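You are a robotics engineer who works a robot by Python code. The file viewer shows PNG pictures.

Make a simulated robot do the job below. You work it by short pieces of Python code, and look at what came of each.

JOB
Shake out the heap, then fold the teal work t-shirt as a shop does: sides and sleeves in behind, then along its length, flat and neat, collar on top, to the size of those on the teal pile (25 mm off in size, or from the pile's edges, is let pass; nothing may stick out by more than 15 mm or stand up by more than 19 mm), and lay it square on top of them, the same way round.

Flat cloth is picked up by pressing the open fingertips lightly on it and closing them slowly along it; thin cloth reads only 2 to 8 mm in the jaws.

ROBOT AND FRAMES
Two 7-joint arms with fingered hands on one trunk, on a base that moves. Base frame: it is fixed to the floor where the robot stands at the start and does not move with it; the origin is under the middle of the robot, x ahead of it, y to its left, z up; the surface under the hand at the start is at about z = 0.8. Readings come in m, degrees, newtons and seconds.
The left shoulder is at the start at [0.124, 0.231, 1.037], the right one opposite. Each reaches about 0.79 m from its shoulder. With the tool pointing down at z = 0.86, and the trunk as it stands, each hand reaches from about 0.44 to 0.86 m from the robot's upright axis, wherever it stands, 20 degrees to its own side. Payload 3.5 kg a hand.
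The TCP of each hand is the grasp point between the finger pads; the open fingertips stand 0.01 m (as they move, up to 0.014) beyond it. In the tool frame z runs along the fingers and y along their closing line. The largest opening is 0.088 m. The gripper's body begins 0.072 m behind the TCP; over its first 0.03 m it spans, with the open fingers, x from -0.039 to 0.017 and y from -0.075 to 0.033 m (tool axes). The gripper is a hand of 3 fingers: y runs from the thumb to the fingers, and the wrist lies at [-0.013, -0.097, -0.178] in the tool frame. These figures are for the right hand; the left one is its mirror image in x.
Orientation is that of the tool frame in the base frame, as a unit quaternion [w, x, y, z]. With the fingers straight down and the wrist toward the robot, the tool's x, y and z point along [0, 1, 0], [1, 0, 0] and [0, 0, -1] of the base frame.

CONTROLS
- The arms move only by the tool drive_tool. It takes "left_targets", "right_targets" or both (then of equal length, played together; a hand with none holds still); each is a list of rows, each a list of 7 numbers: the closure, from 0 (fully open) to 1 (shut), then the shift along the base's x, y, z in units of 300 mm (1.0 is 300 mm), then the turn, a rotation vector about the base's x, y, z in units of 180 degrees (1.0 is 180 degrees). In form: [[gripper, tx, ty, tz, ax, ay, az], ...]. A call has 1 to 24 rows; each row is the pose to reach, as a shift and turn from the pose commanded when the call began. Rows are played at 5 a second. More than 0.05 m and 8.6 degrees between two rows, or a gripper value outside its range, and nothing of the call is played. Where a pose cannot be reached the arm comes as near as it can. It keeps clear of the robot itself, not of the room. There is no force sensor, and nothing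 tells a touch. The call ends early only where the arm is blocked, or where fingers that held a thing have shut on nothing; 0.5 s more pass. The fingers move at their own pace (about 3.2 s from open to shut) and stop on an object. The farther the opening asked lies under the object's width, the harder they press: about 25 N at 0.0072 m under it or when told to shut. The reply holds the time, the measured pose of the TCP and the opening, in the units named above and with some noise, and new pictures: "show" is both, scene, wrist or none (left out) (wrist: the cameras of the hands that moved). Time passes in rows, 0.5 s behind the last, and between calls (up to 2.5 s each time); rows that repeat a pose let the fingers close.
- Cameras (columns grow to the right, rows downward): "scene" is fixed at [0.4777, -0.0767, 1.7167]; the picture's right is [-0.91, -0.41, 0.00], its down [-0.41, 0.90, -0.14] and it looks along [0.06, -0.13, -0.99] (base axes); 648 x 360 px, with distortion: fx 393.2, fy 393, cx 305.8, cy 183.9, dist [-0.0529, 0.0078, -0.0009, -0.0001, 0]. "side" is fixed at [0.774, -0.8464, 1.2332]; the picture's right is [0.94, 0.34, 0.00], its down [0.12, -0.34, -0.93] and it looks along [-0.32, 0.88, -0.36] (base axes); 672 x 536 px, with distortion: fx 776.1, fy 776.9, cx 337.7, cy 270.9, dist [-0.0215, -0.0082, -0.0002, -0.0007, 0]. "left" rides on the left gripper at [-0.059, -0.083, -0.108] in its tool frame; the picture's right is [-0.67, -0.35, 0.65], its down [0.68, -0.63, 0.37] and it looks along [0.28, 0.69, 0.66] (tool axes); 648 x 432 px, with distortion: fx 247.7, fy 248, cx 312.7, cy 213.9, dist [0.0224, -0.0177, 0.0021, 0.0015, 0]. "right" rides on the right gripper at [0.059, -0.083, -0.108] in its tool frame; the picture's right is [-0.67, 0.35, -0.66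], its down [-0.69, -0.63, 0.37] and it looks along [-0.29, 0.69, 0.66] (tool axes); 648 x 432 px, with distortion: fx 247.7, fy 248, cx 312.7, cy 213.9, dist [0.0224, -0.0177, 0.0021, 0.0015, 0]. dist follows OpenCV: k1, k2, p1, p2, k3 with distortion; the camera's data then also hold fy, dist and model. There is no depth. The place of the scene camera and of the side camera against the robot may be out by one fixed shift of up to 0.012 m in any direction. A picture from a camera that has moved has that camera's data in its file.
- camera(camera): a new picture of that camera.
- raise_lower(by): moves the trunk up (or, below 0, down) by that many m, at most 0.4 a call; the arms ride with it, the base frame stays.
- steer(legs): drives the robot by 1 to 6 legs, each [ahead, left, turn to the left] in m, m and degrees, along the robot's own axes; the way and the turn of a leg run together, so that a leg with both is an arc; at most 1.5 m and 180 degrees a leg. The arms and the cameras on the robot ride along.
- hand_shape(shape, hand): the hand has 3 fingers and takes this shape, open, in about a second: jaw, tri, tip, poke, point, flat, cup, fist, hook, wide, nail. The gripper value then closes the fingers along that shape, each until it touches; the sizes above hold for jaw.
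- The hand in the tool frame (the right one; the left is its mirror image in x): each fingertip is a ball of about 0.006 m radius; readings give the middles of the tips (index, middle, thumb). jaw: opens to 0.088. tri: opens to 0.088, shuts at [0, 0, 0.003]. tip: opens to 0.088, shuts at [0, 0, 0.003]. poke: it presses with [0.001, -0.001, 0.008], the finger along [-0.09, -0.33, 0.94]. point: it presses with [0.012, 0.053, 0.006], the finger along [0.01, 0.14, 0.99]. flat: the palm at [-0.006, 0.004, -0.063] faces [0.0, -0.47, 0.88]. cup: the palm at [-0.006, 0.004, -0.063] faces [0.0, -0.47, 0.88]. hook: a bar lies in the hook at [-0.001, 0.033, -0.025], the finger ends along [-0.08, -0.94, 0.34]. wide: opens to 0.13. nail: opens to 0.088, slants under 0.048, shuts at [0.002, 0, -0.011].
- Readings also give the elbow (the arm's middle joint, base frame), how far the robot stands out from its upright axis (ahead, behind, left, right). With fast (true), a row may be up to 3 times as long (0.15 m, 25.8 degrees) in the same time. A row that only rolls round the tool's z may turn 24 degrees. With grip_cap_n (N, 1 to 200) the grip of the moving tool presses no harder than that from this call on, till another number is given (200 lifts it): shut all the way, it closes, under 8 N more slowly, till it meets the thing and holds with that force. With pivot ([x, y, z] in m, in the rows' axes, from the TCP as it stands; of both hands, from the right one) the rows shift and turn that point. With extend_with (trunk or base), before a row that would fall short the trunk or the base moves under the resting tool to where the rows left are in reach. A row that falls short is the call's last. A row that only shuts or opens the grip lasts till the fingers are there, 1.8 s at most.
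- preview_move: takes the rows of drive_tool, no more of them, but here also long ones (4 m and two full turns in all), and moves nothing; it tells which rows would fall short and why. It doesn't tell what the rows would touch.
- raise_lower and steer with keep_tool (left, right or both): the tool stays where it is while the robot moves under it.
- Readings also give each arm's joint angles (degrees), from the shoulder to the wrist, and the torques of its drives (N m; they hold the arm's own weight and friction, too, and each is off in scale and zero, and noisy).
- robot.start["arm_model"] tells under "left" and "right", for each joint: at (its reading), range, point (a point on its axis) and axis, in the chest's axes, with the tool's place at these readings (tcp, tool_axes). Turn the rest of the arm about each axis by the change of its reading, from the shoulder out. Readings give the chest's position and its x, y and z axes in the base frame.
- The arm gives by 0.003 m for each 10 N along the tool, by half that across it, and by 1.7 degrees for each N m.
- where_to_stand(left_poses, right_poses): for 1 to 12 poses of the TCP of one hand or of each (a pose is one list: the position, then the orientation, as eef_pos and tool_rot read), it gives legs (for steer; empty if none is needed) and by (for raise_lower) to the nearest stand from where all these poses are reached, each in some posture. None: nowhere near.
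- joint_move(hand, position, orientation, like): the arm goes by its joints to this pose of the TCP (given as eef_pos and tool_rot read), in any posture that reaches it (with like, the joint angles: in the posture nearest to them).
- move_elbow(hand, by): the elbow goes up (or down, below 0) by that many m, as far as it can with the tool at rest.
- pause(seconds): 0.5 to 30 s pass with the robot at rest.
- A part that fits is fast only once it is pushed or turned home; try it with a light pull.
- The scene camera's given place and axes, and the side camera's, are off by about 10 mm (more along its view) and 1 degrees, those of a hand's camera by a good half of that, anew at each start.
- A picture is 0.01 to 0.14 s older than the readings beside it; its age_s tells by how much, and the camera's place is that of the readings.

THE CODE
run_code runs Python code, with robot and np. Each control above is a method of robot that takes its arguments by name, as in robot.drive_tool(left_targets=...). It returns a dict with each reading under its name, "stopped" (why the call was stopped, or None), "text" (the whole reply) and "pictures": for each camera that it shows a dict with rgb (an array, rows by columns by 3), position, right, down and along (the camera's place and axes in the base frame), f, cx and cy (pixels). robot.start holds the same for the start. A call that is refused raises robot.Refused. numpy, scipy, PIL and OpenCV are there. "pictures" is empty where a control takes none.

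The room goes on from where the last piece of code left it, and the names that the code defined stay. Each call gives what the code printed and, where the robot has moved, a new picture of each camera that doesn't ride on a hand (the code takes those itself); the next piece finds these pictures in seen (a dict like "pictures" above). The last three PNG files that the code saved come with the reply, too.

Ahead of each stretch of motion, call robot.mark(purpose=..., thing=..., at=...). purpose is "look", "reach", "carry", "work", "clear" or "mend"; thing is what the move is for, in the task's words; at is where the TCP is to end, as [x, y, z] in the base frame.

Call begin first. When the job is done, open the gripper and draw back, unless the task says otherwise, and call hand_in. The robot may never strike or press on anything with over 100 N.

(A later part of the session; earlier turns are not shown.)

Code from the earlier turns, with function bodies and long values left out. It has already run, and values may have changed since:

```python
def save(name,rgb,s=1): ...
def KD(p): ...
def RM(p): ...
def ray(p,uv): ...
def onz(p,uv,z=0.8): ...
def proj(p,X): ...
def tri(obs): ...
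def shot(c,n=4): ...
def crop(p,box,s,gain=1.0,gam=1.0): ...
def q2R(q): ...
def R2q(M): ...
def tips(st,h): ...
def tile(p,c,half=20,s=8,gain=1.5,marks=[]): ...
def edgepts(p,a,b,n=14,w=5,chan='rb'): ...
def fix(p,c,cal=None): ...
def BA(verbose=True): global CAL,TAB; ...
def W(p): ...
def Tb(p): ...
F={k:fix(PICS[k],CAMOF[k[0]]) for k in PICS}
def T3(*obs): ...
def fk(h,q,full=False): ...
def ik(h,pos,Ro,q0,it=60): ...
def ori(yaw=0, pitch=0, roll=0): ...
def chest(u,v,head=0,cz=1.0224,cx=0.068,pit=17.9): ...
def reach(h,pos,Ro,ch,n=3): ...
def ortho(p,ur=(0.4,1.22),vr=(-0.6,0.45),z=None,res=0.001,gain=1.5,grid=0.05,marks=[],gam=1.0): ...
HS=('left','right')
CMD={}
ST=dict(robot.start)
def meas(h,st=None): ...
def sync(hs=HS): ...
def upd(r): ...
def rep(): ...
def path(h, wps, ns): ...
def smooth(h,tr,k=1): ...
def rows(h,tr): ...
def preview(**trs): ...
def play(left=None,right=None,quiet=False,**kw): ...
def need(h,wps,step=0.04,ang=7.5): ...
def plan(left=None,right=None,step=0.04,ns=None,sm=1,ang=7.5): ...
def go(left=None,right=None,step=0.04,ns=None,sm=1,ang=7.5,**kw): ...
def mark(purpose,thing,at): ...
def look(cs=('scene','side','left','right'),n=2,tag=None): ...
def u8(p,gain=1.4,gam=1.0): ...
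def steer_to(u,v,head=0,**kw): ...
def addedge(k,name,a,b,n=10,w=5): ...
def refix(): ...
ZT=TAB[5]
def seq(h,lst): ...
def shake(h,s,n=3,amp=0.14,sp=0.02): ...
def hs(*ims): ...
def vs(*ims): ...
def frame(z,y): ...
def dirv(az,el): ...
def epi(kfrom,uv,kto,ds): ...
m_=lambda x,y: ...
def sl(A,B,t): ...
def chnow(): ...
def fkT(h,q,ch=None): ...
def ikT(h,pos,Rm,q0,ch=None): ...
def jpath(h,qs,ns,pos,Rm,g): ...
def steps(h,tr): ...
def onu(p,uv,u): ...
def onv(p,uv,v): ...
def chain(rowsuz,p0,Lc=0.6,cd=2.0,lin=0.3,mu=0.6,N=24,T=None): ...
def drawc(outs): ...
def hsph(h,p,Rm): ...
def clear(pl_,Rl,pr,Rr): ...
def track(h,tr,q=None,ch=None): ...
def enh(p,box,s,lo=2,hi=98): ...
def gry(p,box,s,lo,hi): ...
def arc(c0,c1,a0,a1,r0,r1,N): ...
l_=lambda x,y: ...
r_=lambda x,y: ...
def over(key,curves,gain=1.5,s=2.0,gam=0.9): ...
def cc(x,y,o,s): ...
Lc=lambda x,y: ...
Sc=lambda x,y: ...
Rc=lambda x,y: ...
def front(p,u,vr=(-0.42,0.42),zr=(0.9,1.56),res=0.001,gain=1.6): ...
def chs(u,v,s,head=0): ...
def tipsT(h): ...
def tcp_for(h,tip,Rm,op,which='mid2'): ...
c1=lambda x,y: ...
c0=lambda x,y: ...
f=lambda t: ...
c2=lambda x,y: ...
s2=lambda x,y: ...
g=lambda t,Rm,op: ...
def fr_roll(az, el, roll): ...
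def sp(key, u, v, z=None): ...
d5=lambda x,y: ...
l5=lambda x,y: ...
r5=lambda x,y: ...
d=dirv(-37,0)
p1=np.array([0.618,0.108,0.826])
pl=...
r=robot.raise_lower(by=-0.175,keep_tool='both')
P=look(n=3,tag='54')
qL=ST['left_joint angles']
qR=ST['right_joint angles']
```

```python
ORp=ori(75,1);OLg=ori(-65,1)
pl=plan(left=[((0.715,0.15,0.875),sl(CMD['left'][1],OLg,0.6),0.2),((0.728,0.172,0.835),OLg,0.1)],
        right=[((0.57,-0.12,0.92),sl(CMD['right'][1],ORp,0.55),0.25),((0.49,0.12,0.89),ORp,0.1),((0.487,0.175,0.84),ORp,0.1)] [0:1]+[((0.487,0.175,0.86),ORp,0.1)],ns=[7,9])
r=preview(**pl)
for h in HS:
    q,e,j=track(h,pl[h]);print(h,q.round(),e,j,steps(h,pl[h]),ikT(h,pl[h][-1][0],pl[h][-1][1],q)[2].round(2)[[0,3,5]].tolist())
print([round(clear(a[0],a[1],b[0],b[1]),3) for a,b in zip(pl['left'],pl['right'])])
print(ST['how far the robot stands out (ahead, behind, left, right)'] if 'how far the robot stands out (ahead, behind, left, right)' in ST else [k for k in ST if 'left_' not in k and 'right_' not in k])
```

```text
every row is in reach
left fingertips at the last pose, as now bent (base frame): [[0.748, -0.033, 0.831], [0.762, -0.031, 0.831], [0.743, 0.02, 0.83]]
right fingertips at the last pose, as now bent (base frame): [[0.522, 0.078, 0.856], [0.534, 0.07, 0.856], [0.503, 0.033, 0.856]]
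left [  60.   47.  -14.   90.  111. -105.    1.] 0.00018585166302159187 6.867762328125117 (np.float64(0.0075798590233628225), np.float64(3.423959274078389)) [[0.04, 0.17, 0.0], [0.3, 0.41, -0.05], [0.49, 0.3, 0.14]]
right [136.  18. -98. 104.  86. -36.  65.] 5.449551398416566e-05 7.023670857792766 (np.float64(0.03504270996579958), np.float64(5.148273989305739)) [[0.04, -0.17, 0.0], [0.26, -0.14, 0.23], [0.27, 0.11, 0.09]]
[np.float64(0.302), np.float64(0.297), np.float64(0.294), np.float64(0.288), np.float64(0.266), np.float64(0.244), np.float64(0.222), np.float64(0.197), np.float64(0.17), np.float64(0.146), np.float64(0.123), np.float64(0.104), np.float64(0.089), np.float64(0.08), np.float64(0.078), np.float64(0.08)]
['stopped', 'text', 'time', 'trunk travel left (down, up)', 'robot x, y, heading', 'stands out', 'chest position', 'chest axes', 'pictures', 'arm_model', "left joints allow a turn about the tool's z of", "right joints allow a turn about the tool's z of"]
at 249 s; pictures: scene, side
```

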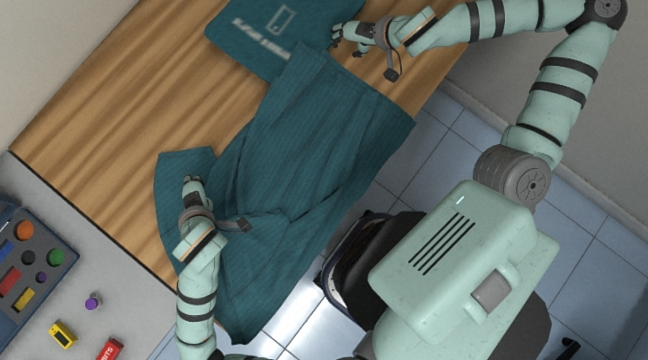

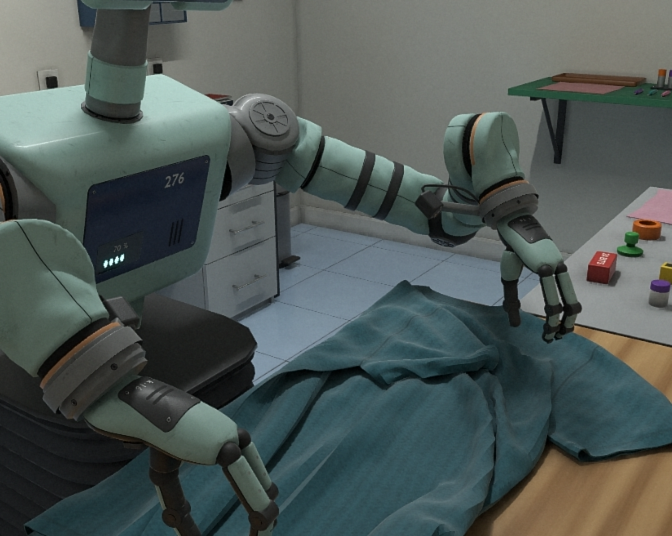

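```python
r=robot.move_elbow(hand='right',by=-0.15);upd(r);rep()
r=preview(**pl)
for h in HS:
    q,e,j=track(h,pl[h]);print(h,q.round(),e,j,steps(h,pl[h]))
    for pp in (pl[h][-1][0],pl[h][-1][0]*[1,1,0]+[0,0,0.81]):
        pts=ikT(h,pp,pl[h][-1][1],q)[2];c,Rc=chnow();print((pts@Rc.T+c).round(2)[[0,3,5]].tolist())
print(ST['stands out'])
```

```text
t 251.8 stopped None base [ 0.1306 -0.0372] 0.1 chest [ 0.1934 -0.0373  1.0257] 17.7 [-0.115, 0.34]
left [0.7013 0.0996 0.8827] err mm [ 0.6 -0.2 -1.5] deg 0.1 open 0.0385 q [64.6, 48.5, -23.9, 116.3, 85.4, -107.0, 66.3] elb [0.47 0.37 0.91]
right [ 0.6622 -0.3462  0.8974] err mm [ 0.5  0.3 -1.8] deg 0.4 open 0.0354 q [33.6, 81.9, -0.9, 126.2, 86.0, -80.7, 62.1] elb [ 0.33 -0.56  0.98]
every row is in reach
left fingertips at the last pose, as now bent (base frame): [[0.748, -0.033, 0.831], [0.762, -0.031, 0.831], [0.743, 0.02, 0.83]]
right fingertips at the last pose, as now bent (base frame): [[0.522, 0.078, 0.856], [0.534, 0.07, 0.856], [0.503, 0.033, 0.856]]
left [  60.   47.  -13.   90.  111. -105.    2.] 0.00018473709280500145 6.665824579379098 (np.float64(0.0075798590233628225), np.float64(3.423959274078389))
[[0.23, 0.14, 1.02], [0.46, 0.37, 0.89], [0.7, 0.27, 1.01]]
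[[0.23, 0.14, 1.02], [0.45, 0.37, 0.87], [0.7, 0.27, 0.99]]
right [ 91.   7. -57. 103.  83. -95.  60.] 2.199228921822427e-05 6.716520661253057 (np.float64(0.03504270996579958), np.float64(5.148273989305739))
[[0.23, -0.21, 1.02], [0.53, -0.19, 0.94], [0.47, 0.08, 1.04]]
[[0.23, -0.21, 1.02], [0.52, -0.2, 0.9], [0.47, 0.08, 0.99]]
[0.63, 0.25, 0.48, 0.6]
at 252 s; pictures: scene, side
```

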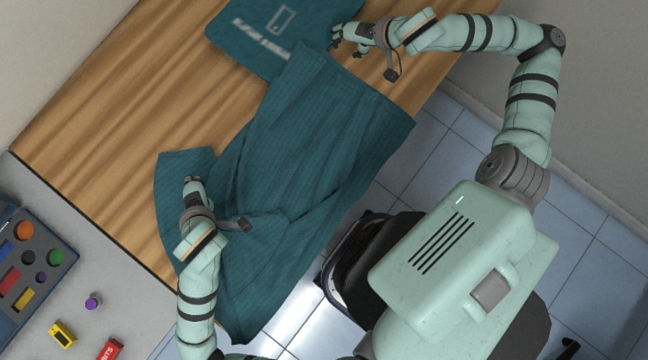

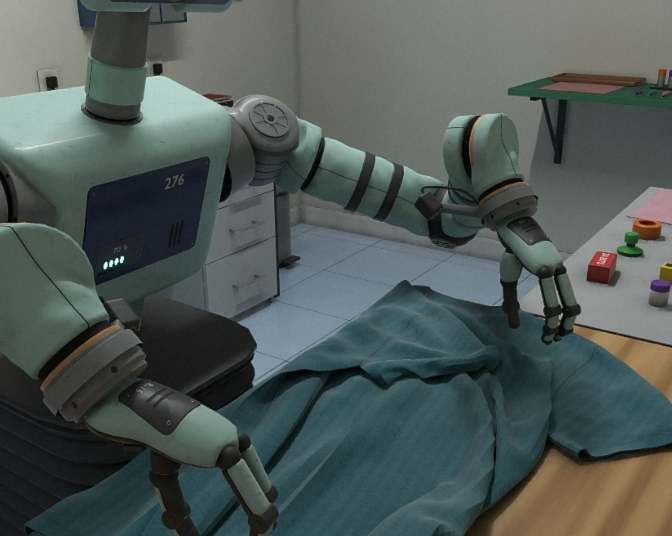

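```python
pLg=np.array([0.728,0.172,0.8080]);pRp=np.array([0.487,0.175,0.8135])
pl=plan(left=[((0.715,0.15,0.875),sl(CMD['left'][1],OLg,0.6),0.1),((0.728,0.172,0.84),OLg,0.1),(pLg+[0,0,0.008],None,None),(pLg,None,None)],
        right=[((0.57,-0.12,0.92),sl(CMD['right'][1],ORp,0.55),0.1),((0.487,0.175,0.865),ORp,0.1),(pRp+[0,0,0.008],None,None),(pRp,None,None)],ns=[7,9,3,2])
r=preview(**pl)
if 'every row' in r['text']:
    mark('reach','teal work t-shirt',pLg)
    play(**pl)
    print(tipsT('left'),tipsT('right'))
    P=look(n=2,tag='55')
    save('a.png',hs(u8(P['left'],1.6,0.85),u8(P['right'],1.6,0.85)),1.3)
    save('b.png',ortho(P['scene'],ur=(0.38,0.95),vr=(-0.45,0.40),res=0.0007,gain=1.9))
```

```text
every row is in reach
left fingertips at the last pose, as now bent (base frame): [[0.748, -0.033, 0.804], [0.762, -0.031, 0.804], [0.743, 0.02, 0.803]]
right fingertips at the last pose, as now bent (base frame): [[0.522, 0.078, 0.81], [0.534, 0.07, 0.81], [0.503, 0.033, 0.809]]
t 256.5 stopped None base [ 0.1306 -0.0372] 0.1 chest [ 0.1916 -0.0358  1.0277] 17.4 [-0.115, 0.34]
left [0.728  0.1722 0.8098] err mm [0.  0.2 1.8] deg 0.3 open 0.0801 q [56.8, 45.9, -13.6, 90.4, 107.9, -101.7, -1.1] elb [0.45 0.37 0.88]
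right [0.4864 0.1765 0.8132] err mm [-0.6  1.5 -0.3] deg 0.4 open 0.0796 q [85.6, 6.0, -61.7, 102.4, 76.0, -90.7, 56.9] elb [ 0.52 -0.19  0.91]
[[0.7436 0.1281 0.8066]
 [0.7569 0.1355 0.8083]
 [0.7088 0.2156 0.808 ]] [[0.4936 0.2215 0.8108]
 [0.5066 0.2176 0.8103]
 [0.4743 0.1323 0.81  ]]
at 256 s; pictures: scene, side, a.png, b.png
```

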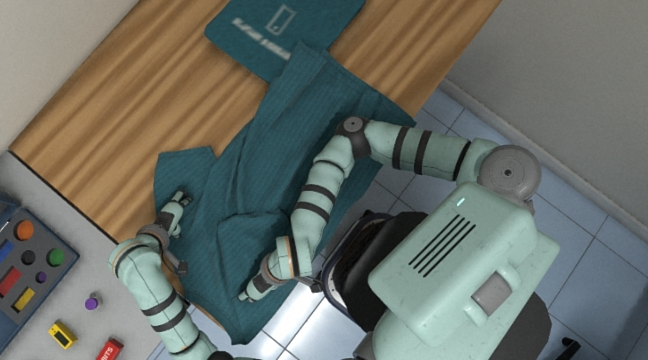

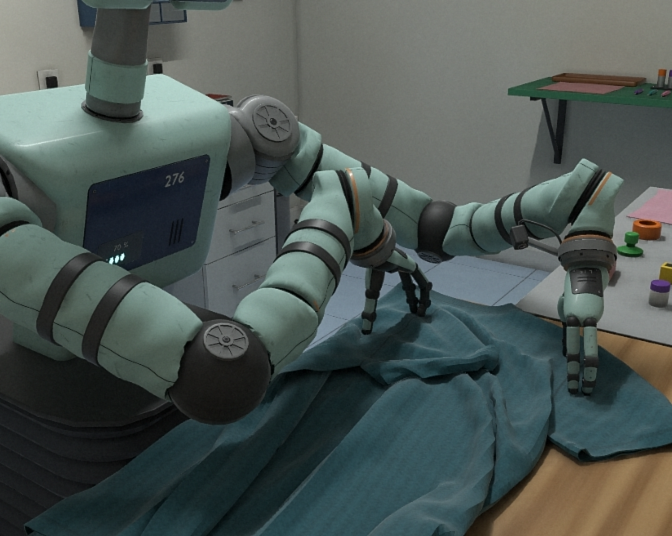

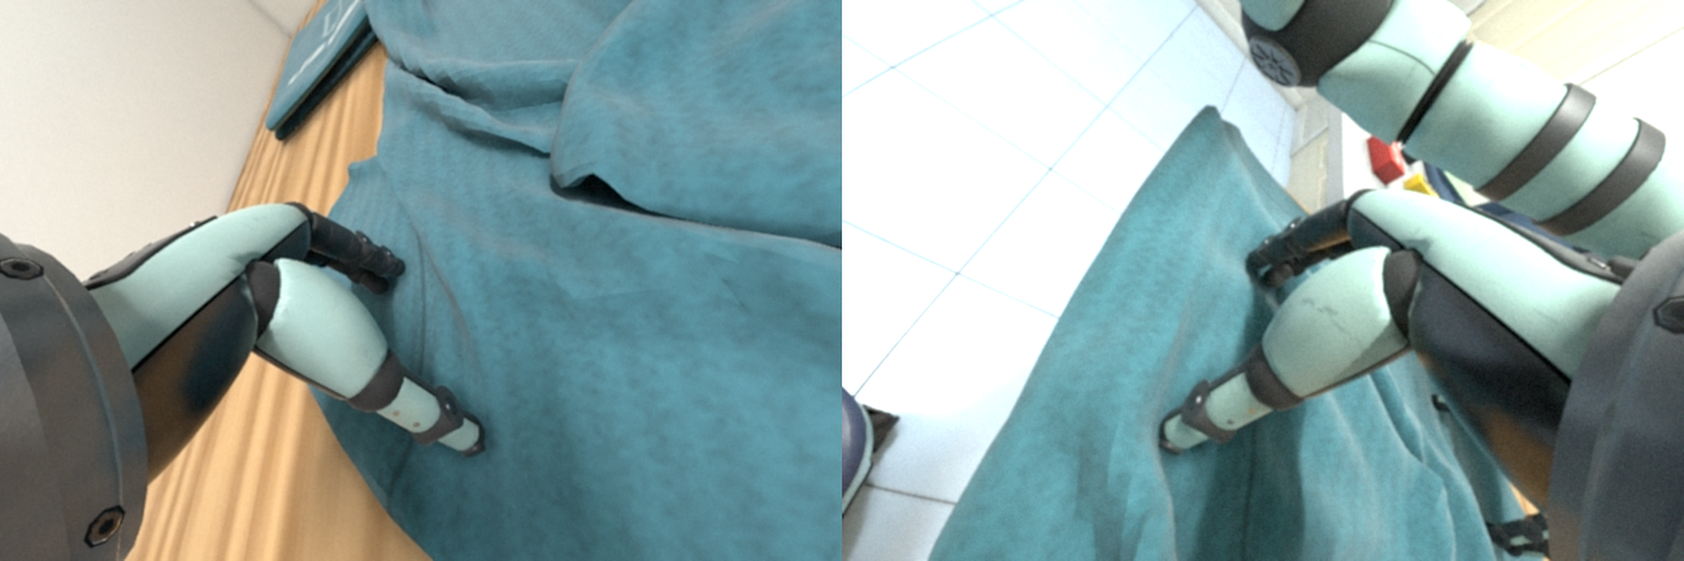

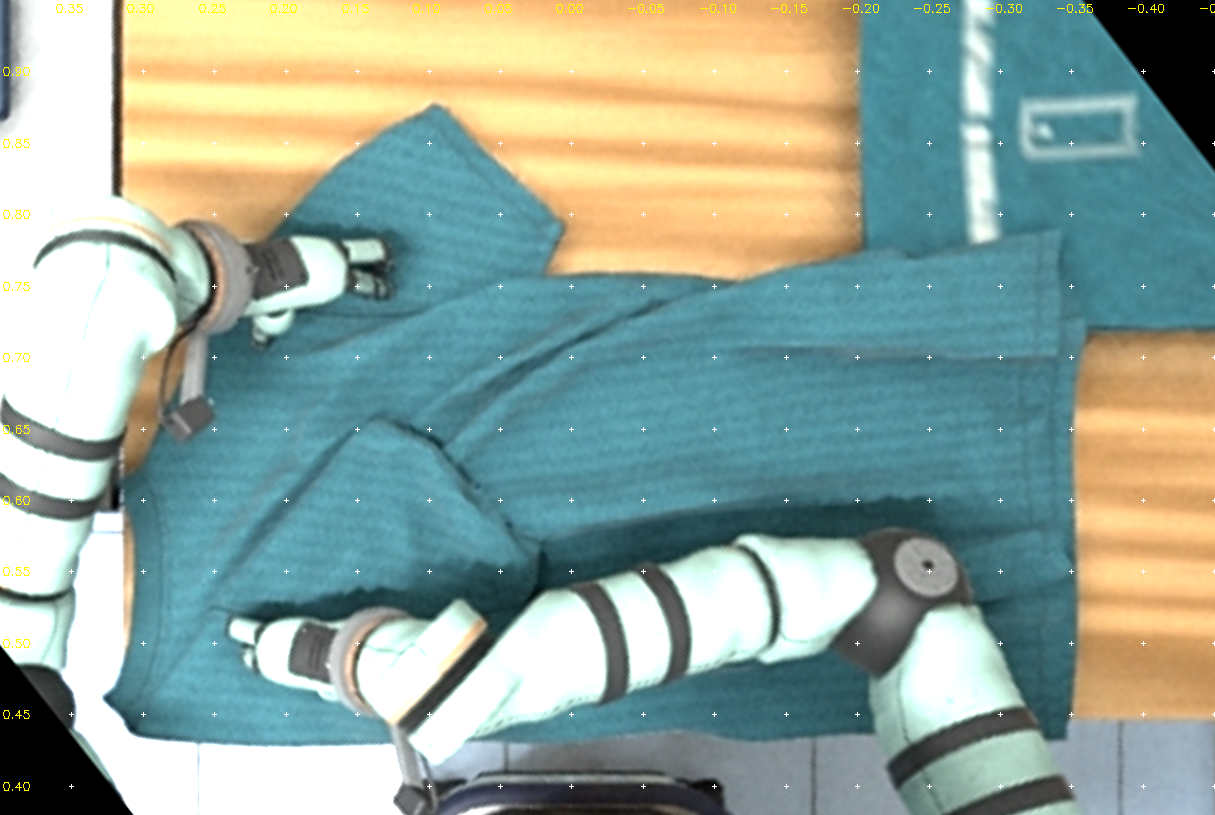

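```python
pl=plan(left=[(pLg+[0.036,0.007,0],None,None)],ns=[6],sm=0)
mark('work','teal work t-shirt',pLg+[0.036,0.007,0])
play(**pl)
P=look(n=2,tag='56')
save('a.png',hs(u8(P['left'],1.6,0.85),u8(P['right'],1.6,0.85)),1.3)
save('b.png',ortho(P['scene'],ur=(0.38,0.95),vr=(-0.45,0.40),res=0.0007,gain=1.9))
save('c.png',crop(F['D56'],(250,250,672,536),3.2,2.2,0.85))
```

```text
t 258.2 stopped None base [ 0.1307 -0.0373] 0.1 chest [ 0.1911 -0.0363  1.0275] 17.4 [-0.115, 0.34]
left [0.763  0.179  0.8108] err mm [-1.  -0.   2.8] deg 0.5 open 0.0726 q [62.6, 43.6, -14.5, 78.9, 107.5, -102.3, -6.6] elb [0.47 0.35 0.89]
right [0.4864 0.1763 0.8133] err mm [-0.6  1.3 -0.2] deg 0.4 open 0.0777 q [85.7, 6.0, -61.7, 102.3, 76.1, -90.8, 56.9] elb [ 0.52 -0.19  0.91]
at 259 s; pictures: scene, side, a.png, b.png, c.png
```

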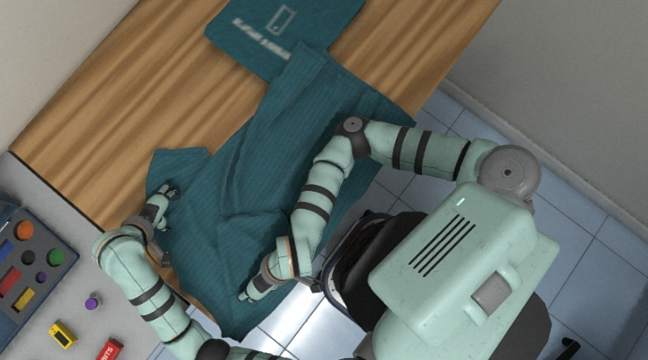

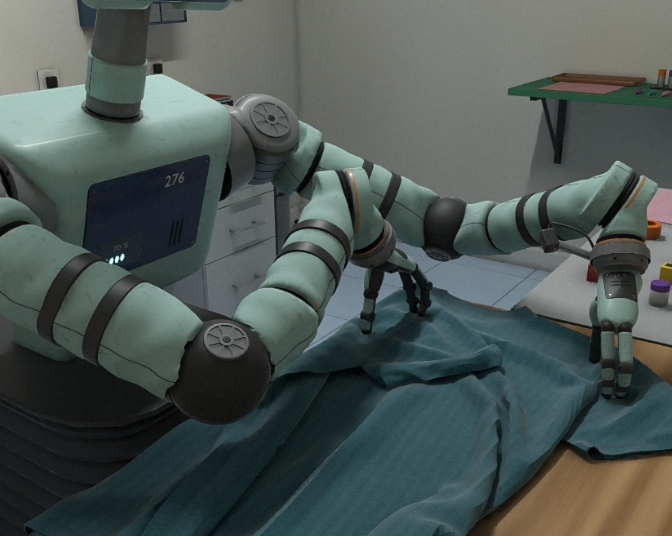

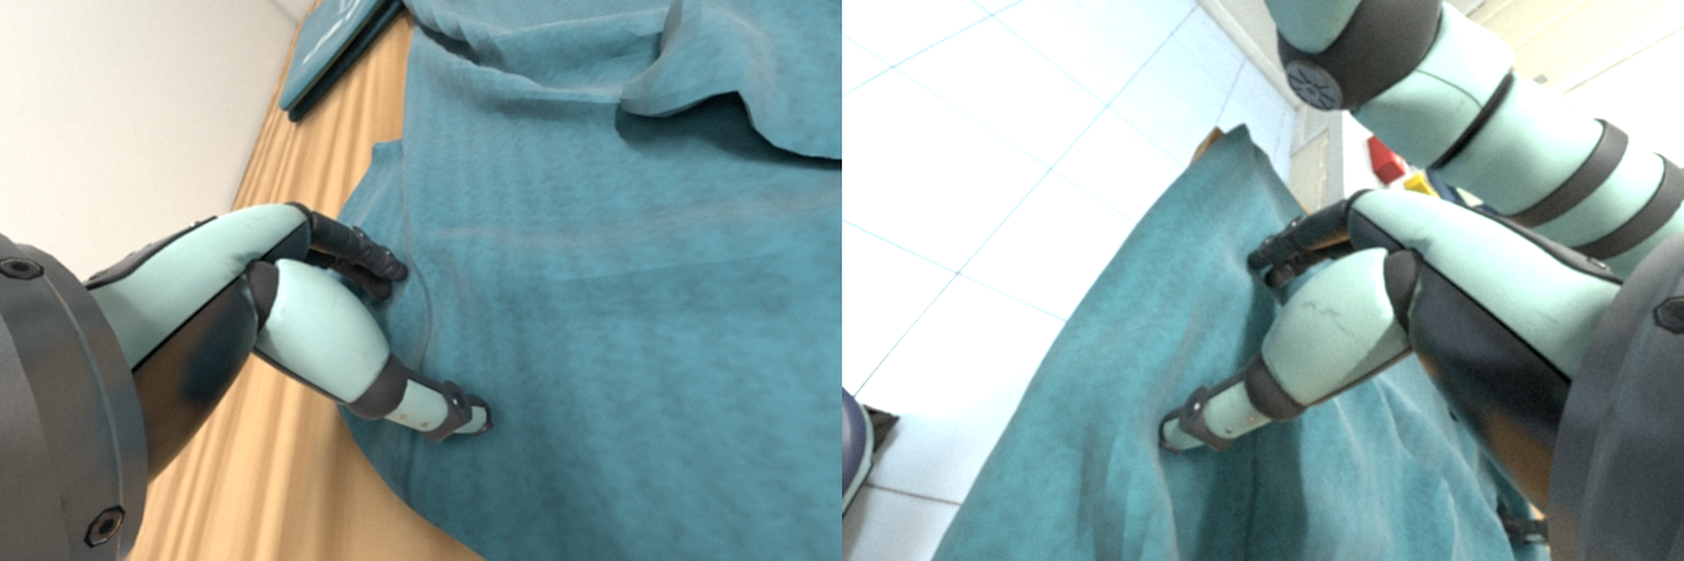

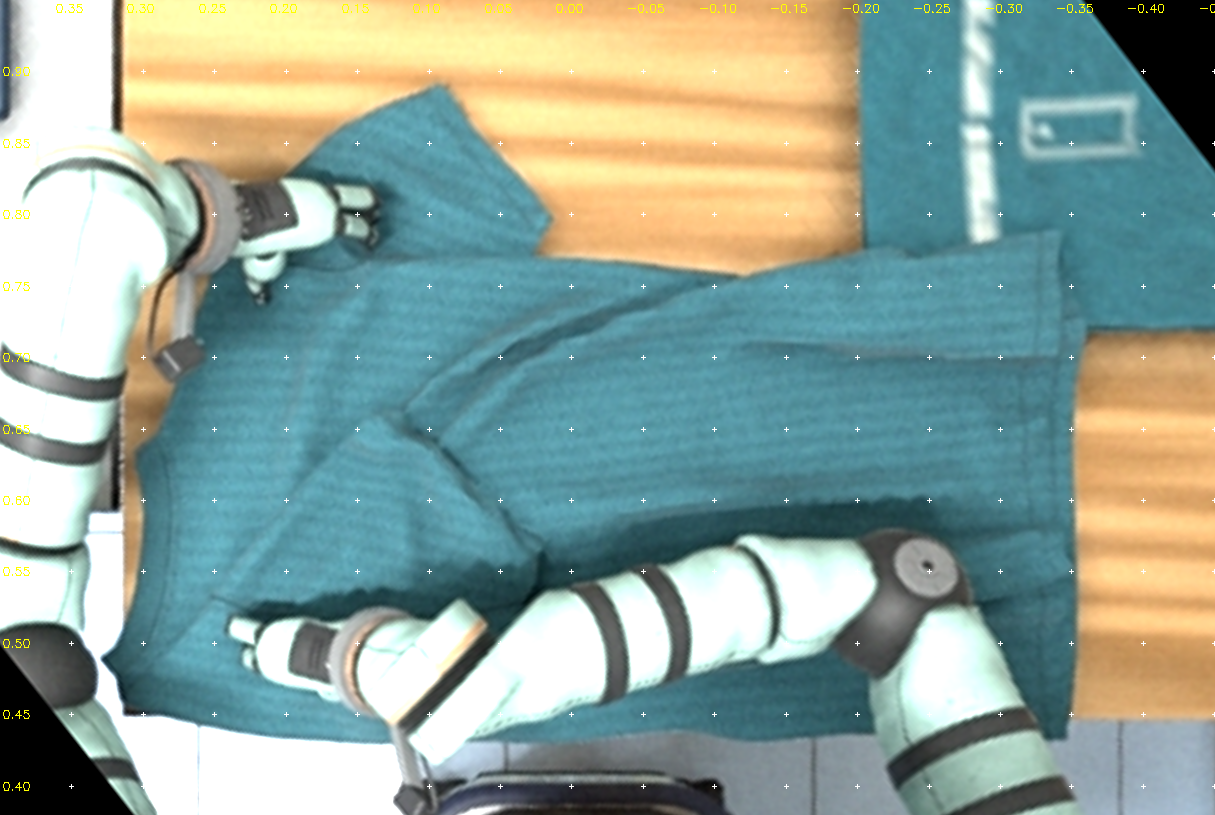

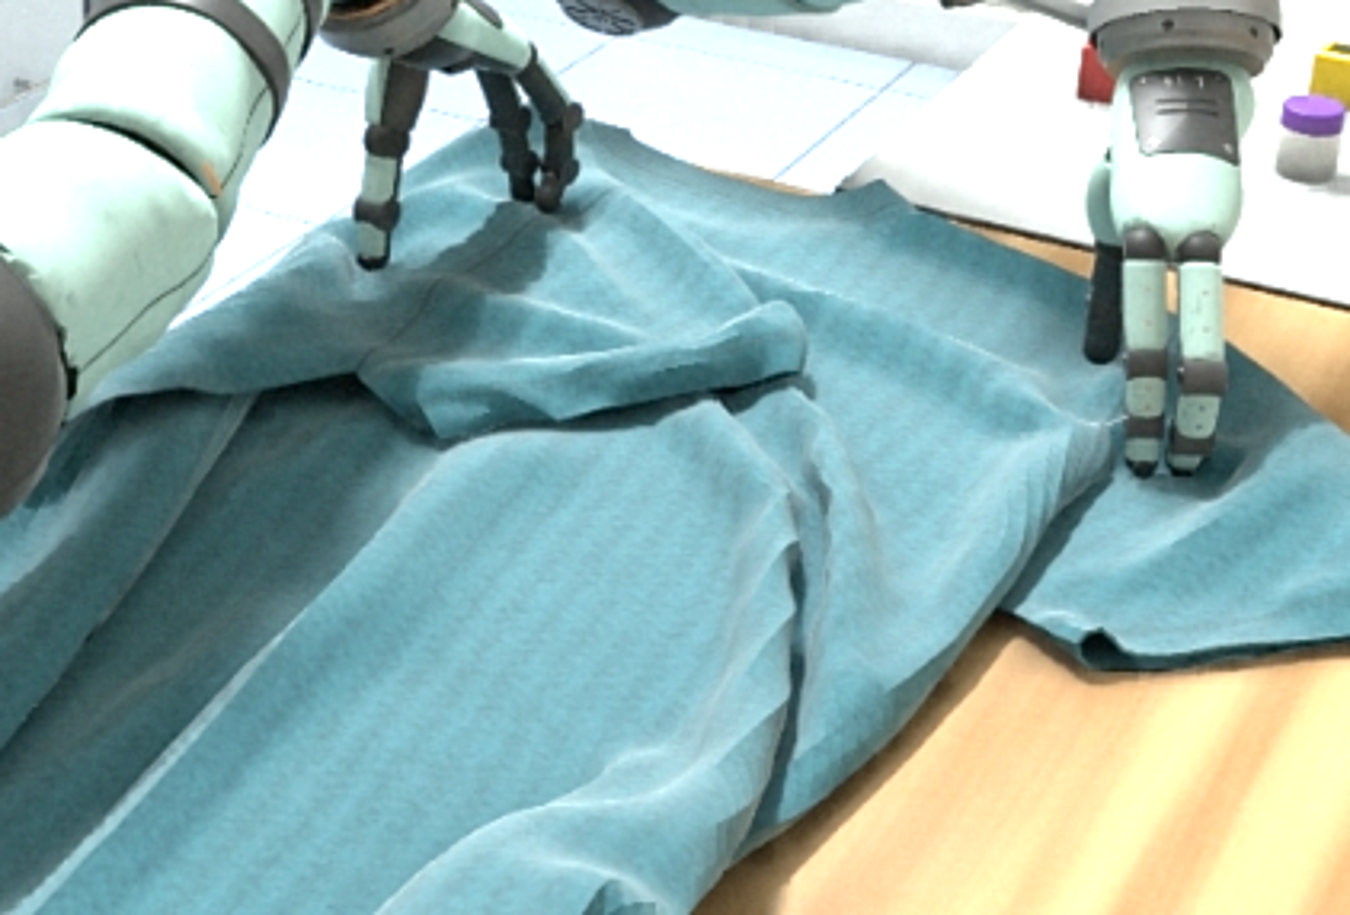

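```python
r=robot.move_elbow(hand='left',by=0.08);upd(r);rep()
ORq=ori(82,1);ORr=ori(97,1)
pA=np.array([0.482,0.219,0.8135]);pB=np.array([0.462,0.219,0.8128])
pl=plan(right=[(pRp+[0,0.005,0.02],None,None),(pA+[0,-0.003,0.02],ORq,None),(pA,None,None),(pB,ORr,None)],
        left=[(None,None,None),(None,None,None),(None,None,None),(pLg+[0.044,0.009,0],None,None)],ns=[2,2,3,6],sm=0)
r=preview(**pl)
q=track('right',pl['right'])[0];print(q.round())
if 'every row' in r['text']:
    mark('work','teal work t-shirt',pB)
    play(**pl)
    print(tipsT('left'),tipsT('right'))
    P=look(n=2,tag='57')
    save('a.png',hs(u8(P['left'],1.6,0.85),u8(P['right'],1.6,0.85)),1.3)
    save('b.png',ortho(P['scene'],ur=(0.38,0.95),vr=(-0.45,0.40),res=0.0007,gain=1.9))
    save('c.png',crop(F['D57'],(250,250,672,536),3.2,2.2,0.85))
```

```text
t 260.5 stopped None base [ 0.1307 -0.0373] 0.2 chest [ 0.192  -0.0359  1.0261] 17.6 [-0.115, 0.34]
left [0.7638 0.1793 0.8102] err mm [-0.2  0.3  2.2] deg 0.2 open 0.0704 q [74.1, 60.8, -46.3, 79.7, 120.8, -75.7, -16.7] elb [0.47 0.4  0.97]
right [0.4864 0.1764 0.8135] err mm [-0.6  1.4  0. ] deg 0.4 open 0.0737 q [86.0, 6.1, -61.6, 102.6, 76.2, -91.0, 57.2] elb [ 0.52 -0.19  0.91]
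every row is in reach
left fingertips at the last pose, as now bent (base frame): [[0.796, -0.05, 0.804], [0.809, -0.045, 0.805], [0.78, 0.033, 0.803]]
right fingertips at the last pose, as now bent (base frame): [[0.501, 0.148, 0.809], [0.515, 0.147, 0.808], [0.496, 0.06, 0.809]]
[ 87.  -1. -60.  89.  86. -83.  26.]
t 263.6 stopped None base [ 0.1306 -0.0372] 0.2 chest [ 0.1914 -0.0357  1.0274] 17.5 [-0.115, 0.34]
left [0.7714 0.1817 0.8101] err mm [-0.6  0.7  2.1] deg 0.3 open 0.0704 q [74.7, 59.6, -46.4, 76.8, 121.3, -76.4, -18.0] elb [0.48 0.39 0.97]
right [0.4616 0.2207 0.8128] err mm [-0.4  1.7  0. ] deg 0.3 open 0.0781 q [89.6, -0.6, -61.7, 89.6, 86.6, -80.4, 27.2] elb [ 0.51 -0.16  0.92]
[[0.7845 0.1424 0.8071]
 [0.7959 0.1508 0.8072]
 [0.7491 0.2201 0.8062]] [[0.4508 0.2643 0.8106]
 [0.4645 0.2664 0.8093]
 [0.4686 0.1752 0.8093]]
at 264 s; pictures: scene, side, a.png, b.png, c.png
```

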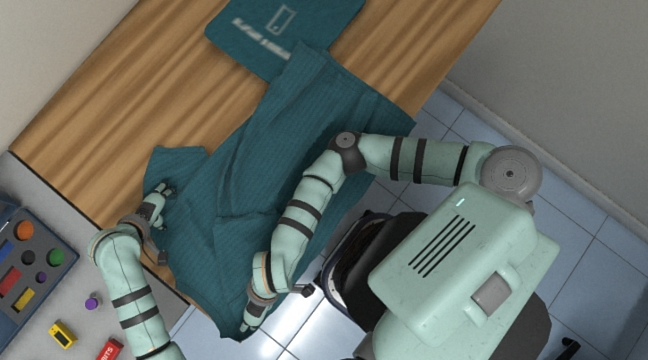

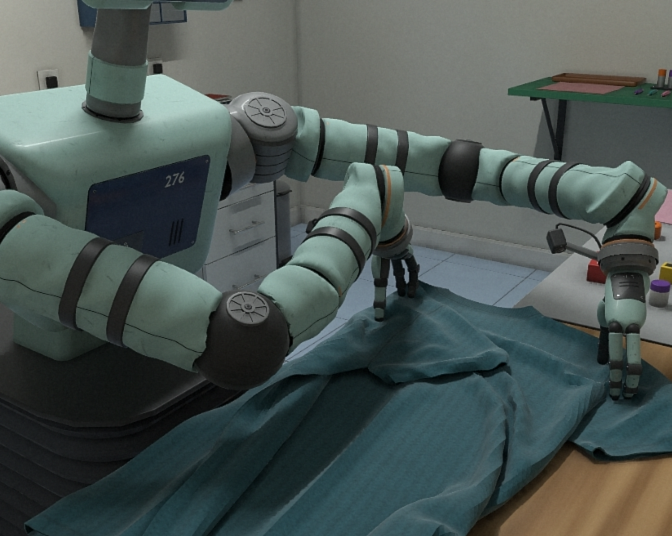

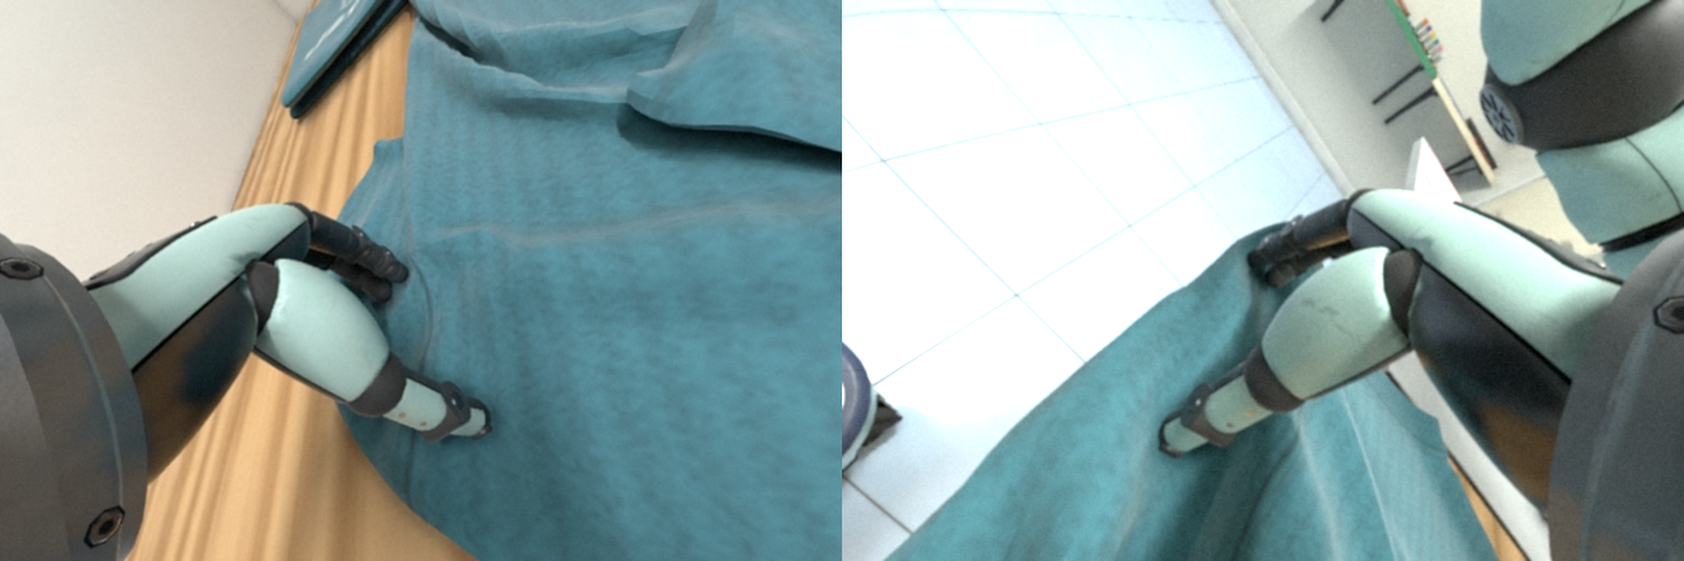

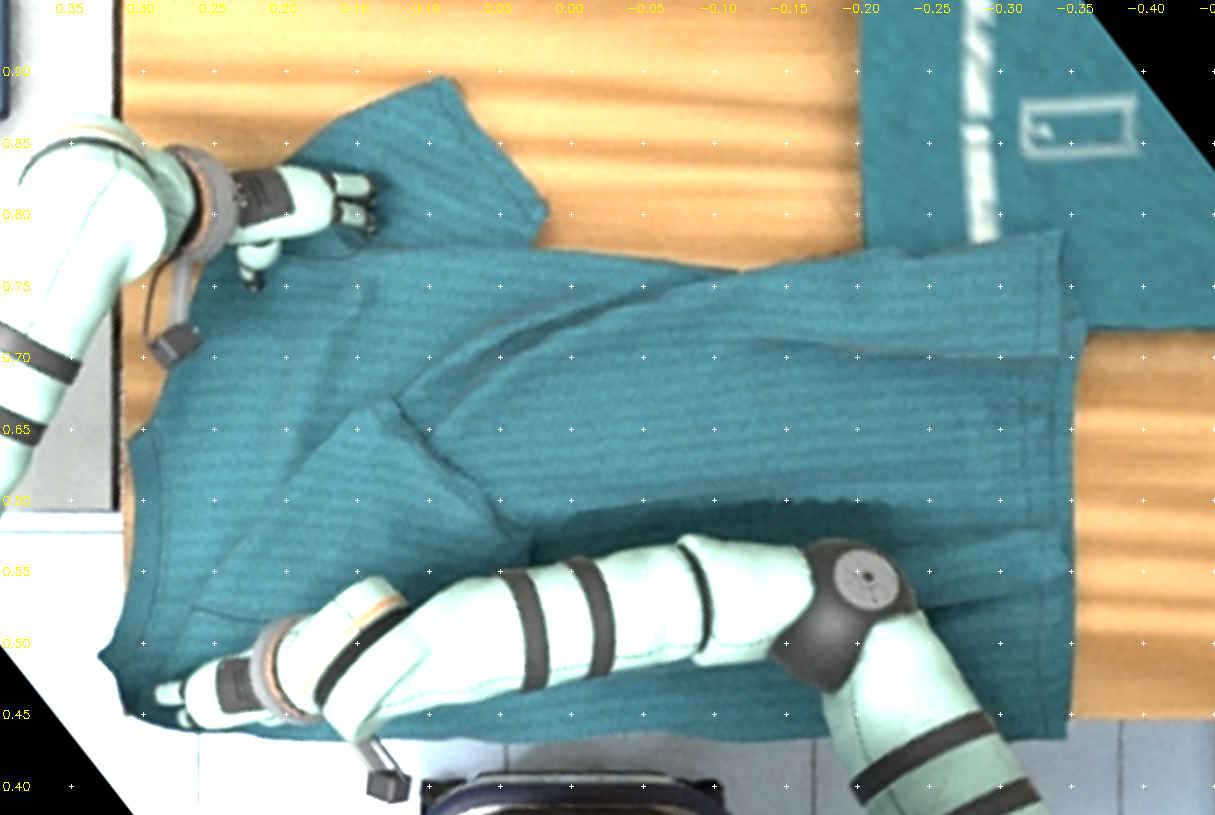

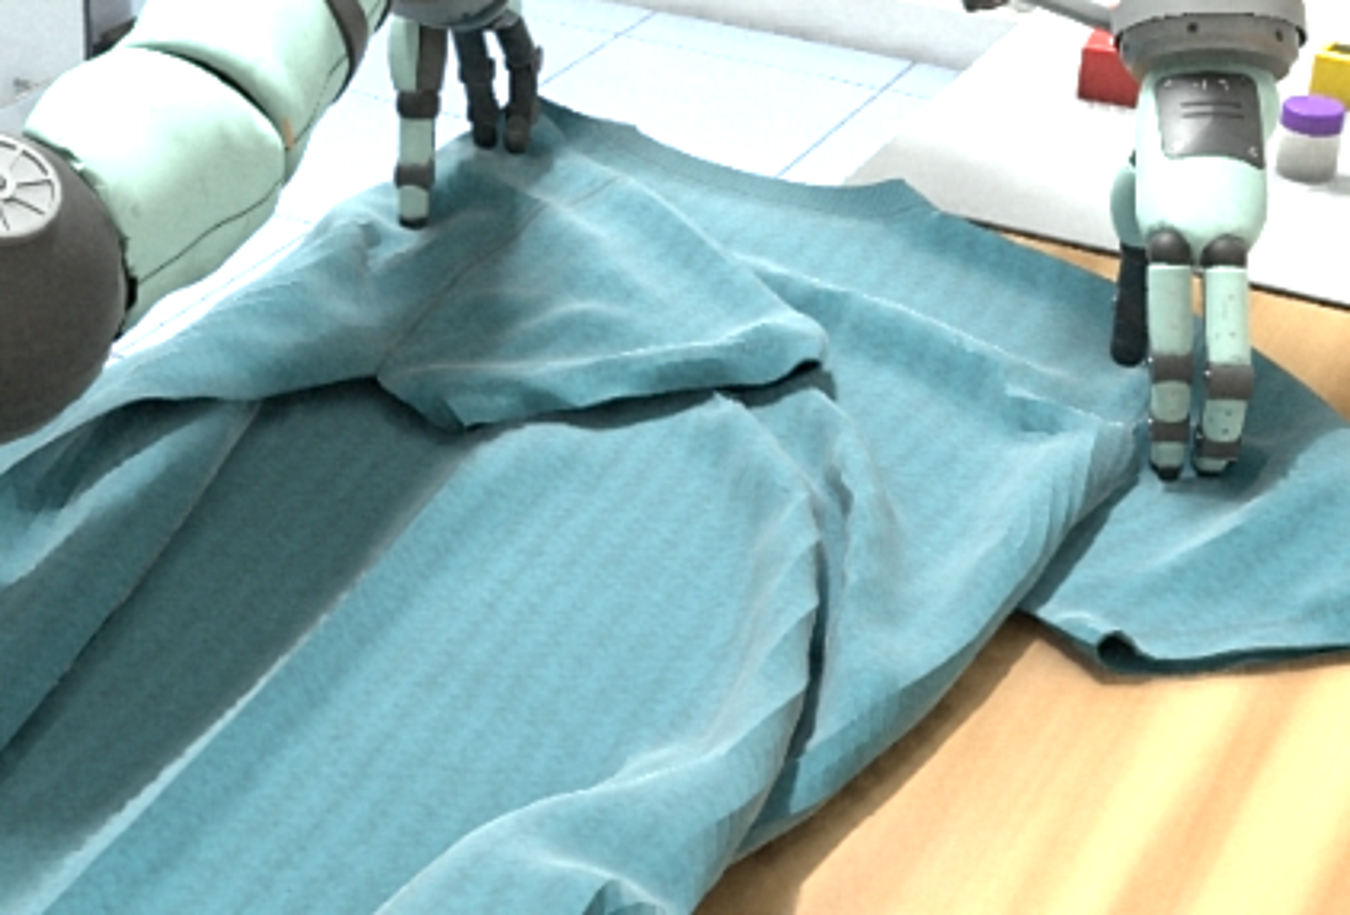

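```python
r4=lambda x,y:('R54',cc(x,y,(220,150),7)); s4=lambda x,y:('S54',cc(x-770,y,(280,20),14))
Xh,e=T3(r4(525,262),s4(1052,283));print('hem corner',Xh,e)
print('dot',T3(r4(598,195),sp('S54',0.859,-0.331)))
print('cuff',T3(('S57',tuple(proj(F['S57'],W([0.896,0.088,ZT]))[0])),('S57',tuple(proj(F['S57'],W([0.896,0.088,ZT]))[0]))) if False else '')
OLc=ori(-12,3);ORh=ori(8,-12)
pl=plan(left=[((0.775,0.18,0.835),None,None),((0.84,0.125,0.865),sl(CMD['left'][1],OLc,0.7),0.6),((0.878,0.092,0.845),OLc,0.6)],
        right=[((0.465,0.21,0.845),None,None),((0.60,-0.08,0.93),sl(CMD['right'][1],ORh,0.55),0.6),((0.755,-0.305,0.89),ORh,0.6)],ns=[2,9,9])
r=preview(**pl)
for h in HS:
    q,e,j=track(h,pl[h]);c,Rc=chnow();print(h,q.round(),e,j,steps(h,pl[h]),(ikT(h,pl[h][-1][0],pl[h][-1][1],q)[2]@Rc.T+c).round(2)[[3,5]].tolist())
if 'every row' in r['text']:
    mark('reach','teal work t-shirt',(0.88,0.092,0.81))
    play(**pl)
    P=look(n=3,tag='58')
    print(tipsT('left'),tipsT('right'))
    save('a.png',hs(u8(P['left'],1.6,0.85),u8(P['right'],1.6,0.85)),1.3)
    save('b.png',ortho(P['scene'],ur=(0.38,0.95),vr=(-0.45,0.40),res=0.0007,gain=1.9))
    save('c.png',crop(F['D58'],(0,250,672,536),2.4,2.2,0.85))
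```

```text
hem corner [ 0.7684 -0.3178  0.8567] [[-0.8, -0.3], [0.1, -0.4]]
dot (array([ 0.8457, -0.3184,  0.8299]), [[-0.4, -0.2], [0.1, -0.3]])
cuff 
every row is in reach
left fingertips at the last pose, as now bent (base frame): [[0.909, -0.143, 0.842], [0.913, -0.129, 0.843], [0.833, -0.105, 0.838]]
right fingertips at the last pose, as now bent (base frame): [[0.704, -0.475, 0.877], [0.702, -0.489, 0.877], [0.614, -0.471, 0.897]]
left [ 94.  42. -63.  63.  81. -68.  52.] 0.000217351176640846 6.082717518306545 (np.float64(0.013592277219068137), np.float64(4.124943999871828)) [[0.54, 0.29, 1.01], [0.78, 0.13, 1.02]]
right [ 83.  68. -48.  90. 105. -97.  61.] 0.000424428302670944 7.734368154244752 (np.float64(0.03677593147430084), np.float64(5.484545478083139)) [[0.47, -0.48, 1.02], [0.7, -0.33, 1.08]]
t 268.8 stopped None base [ 0.1306 -0.0372] 0.2 chest [ 0.1934 -0.0371  1.0275] 17.6 [-0.115, 0.34]
left [0.8783 0.0923 0.8435] err mm [ 0.3  0.3 -1.5] deg 0.3 open 0.033 q [93.2, 42.8, -61.6, 65.2, 79.4, -69.6, 53.3] elb [0.54 0.29 1.  ]
right [ 0.7549 -0.3046  0.8887] err mm [-0.1  0.4 -1.3] deg 0.1 open 0.0363 q [84.3, 69.6, -49.8, 91.7, 105.2, -96.4, 62.0] elb [ 0.46 -0.49  1.03]
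[[0.8998 0.0831 0.8405]
 [0.9045 0.0966 0.8422]
 [0.8555 0.0971 0.8392]] [[ 0.7765 -0.2966  0.8806]
 [ 0.7793 -0.3102  0.881 ]
 [ 0.7311 -0.308   0.8923]]
at 269 s; pictures: scene, side, a.png, b.png, c.png
```

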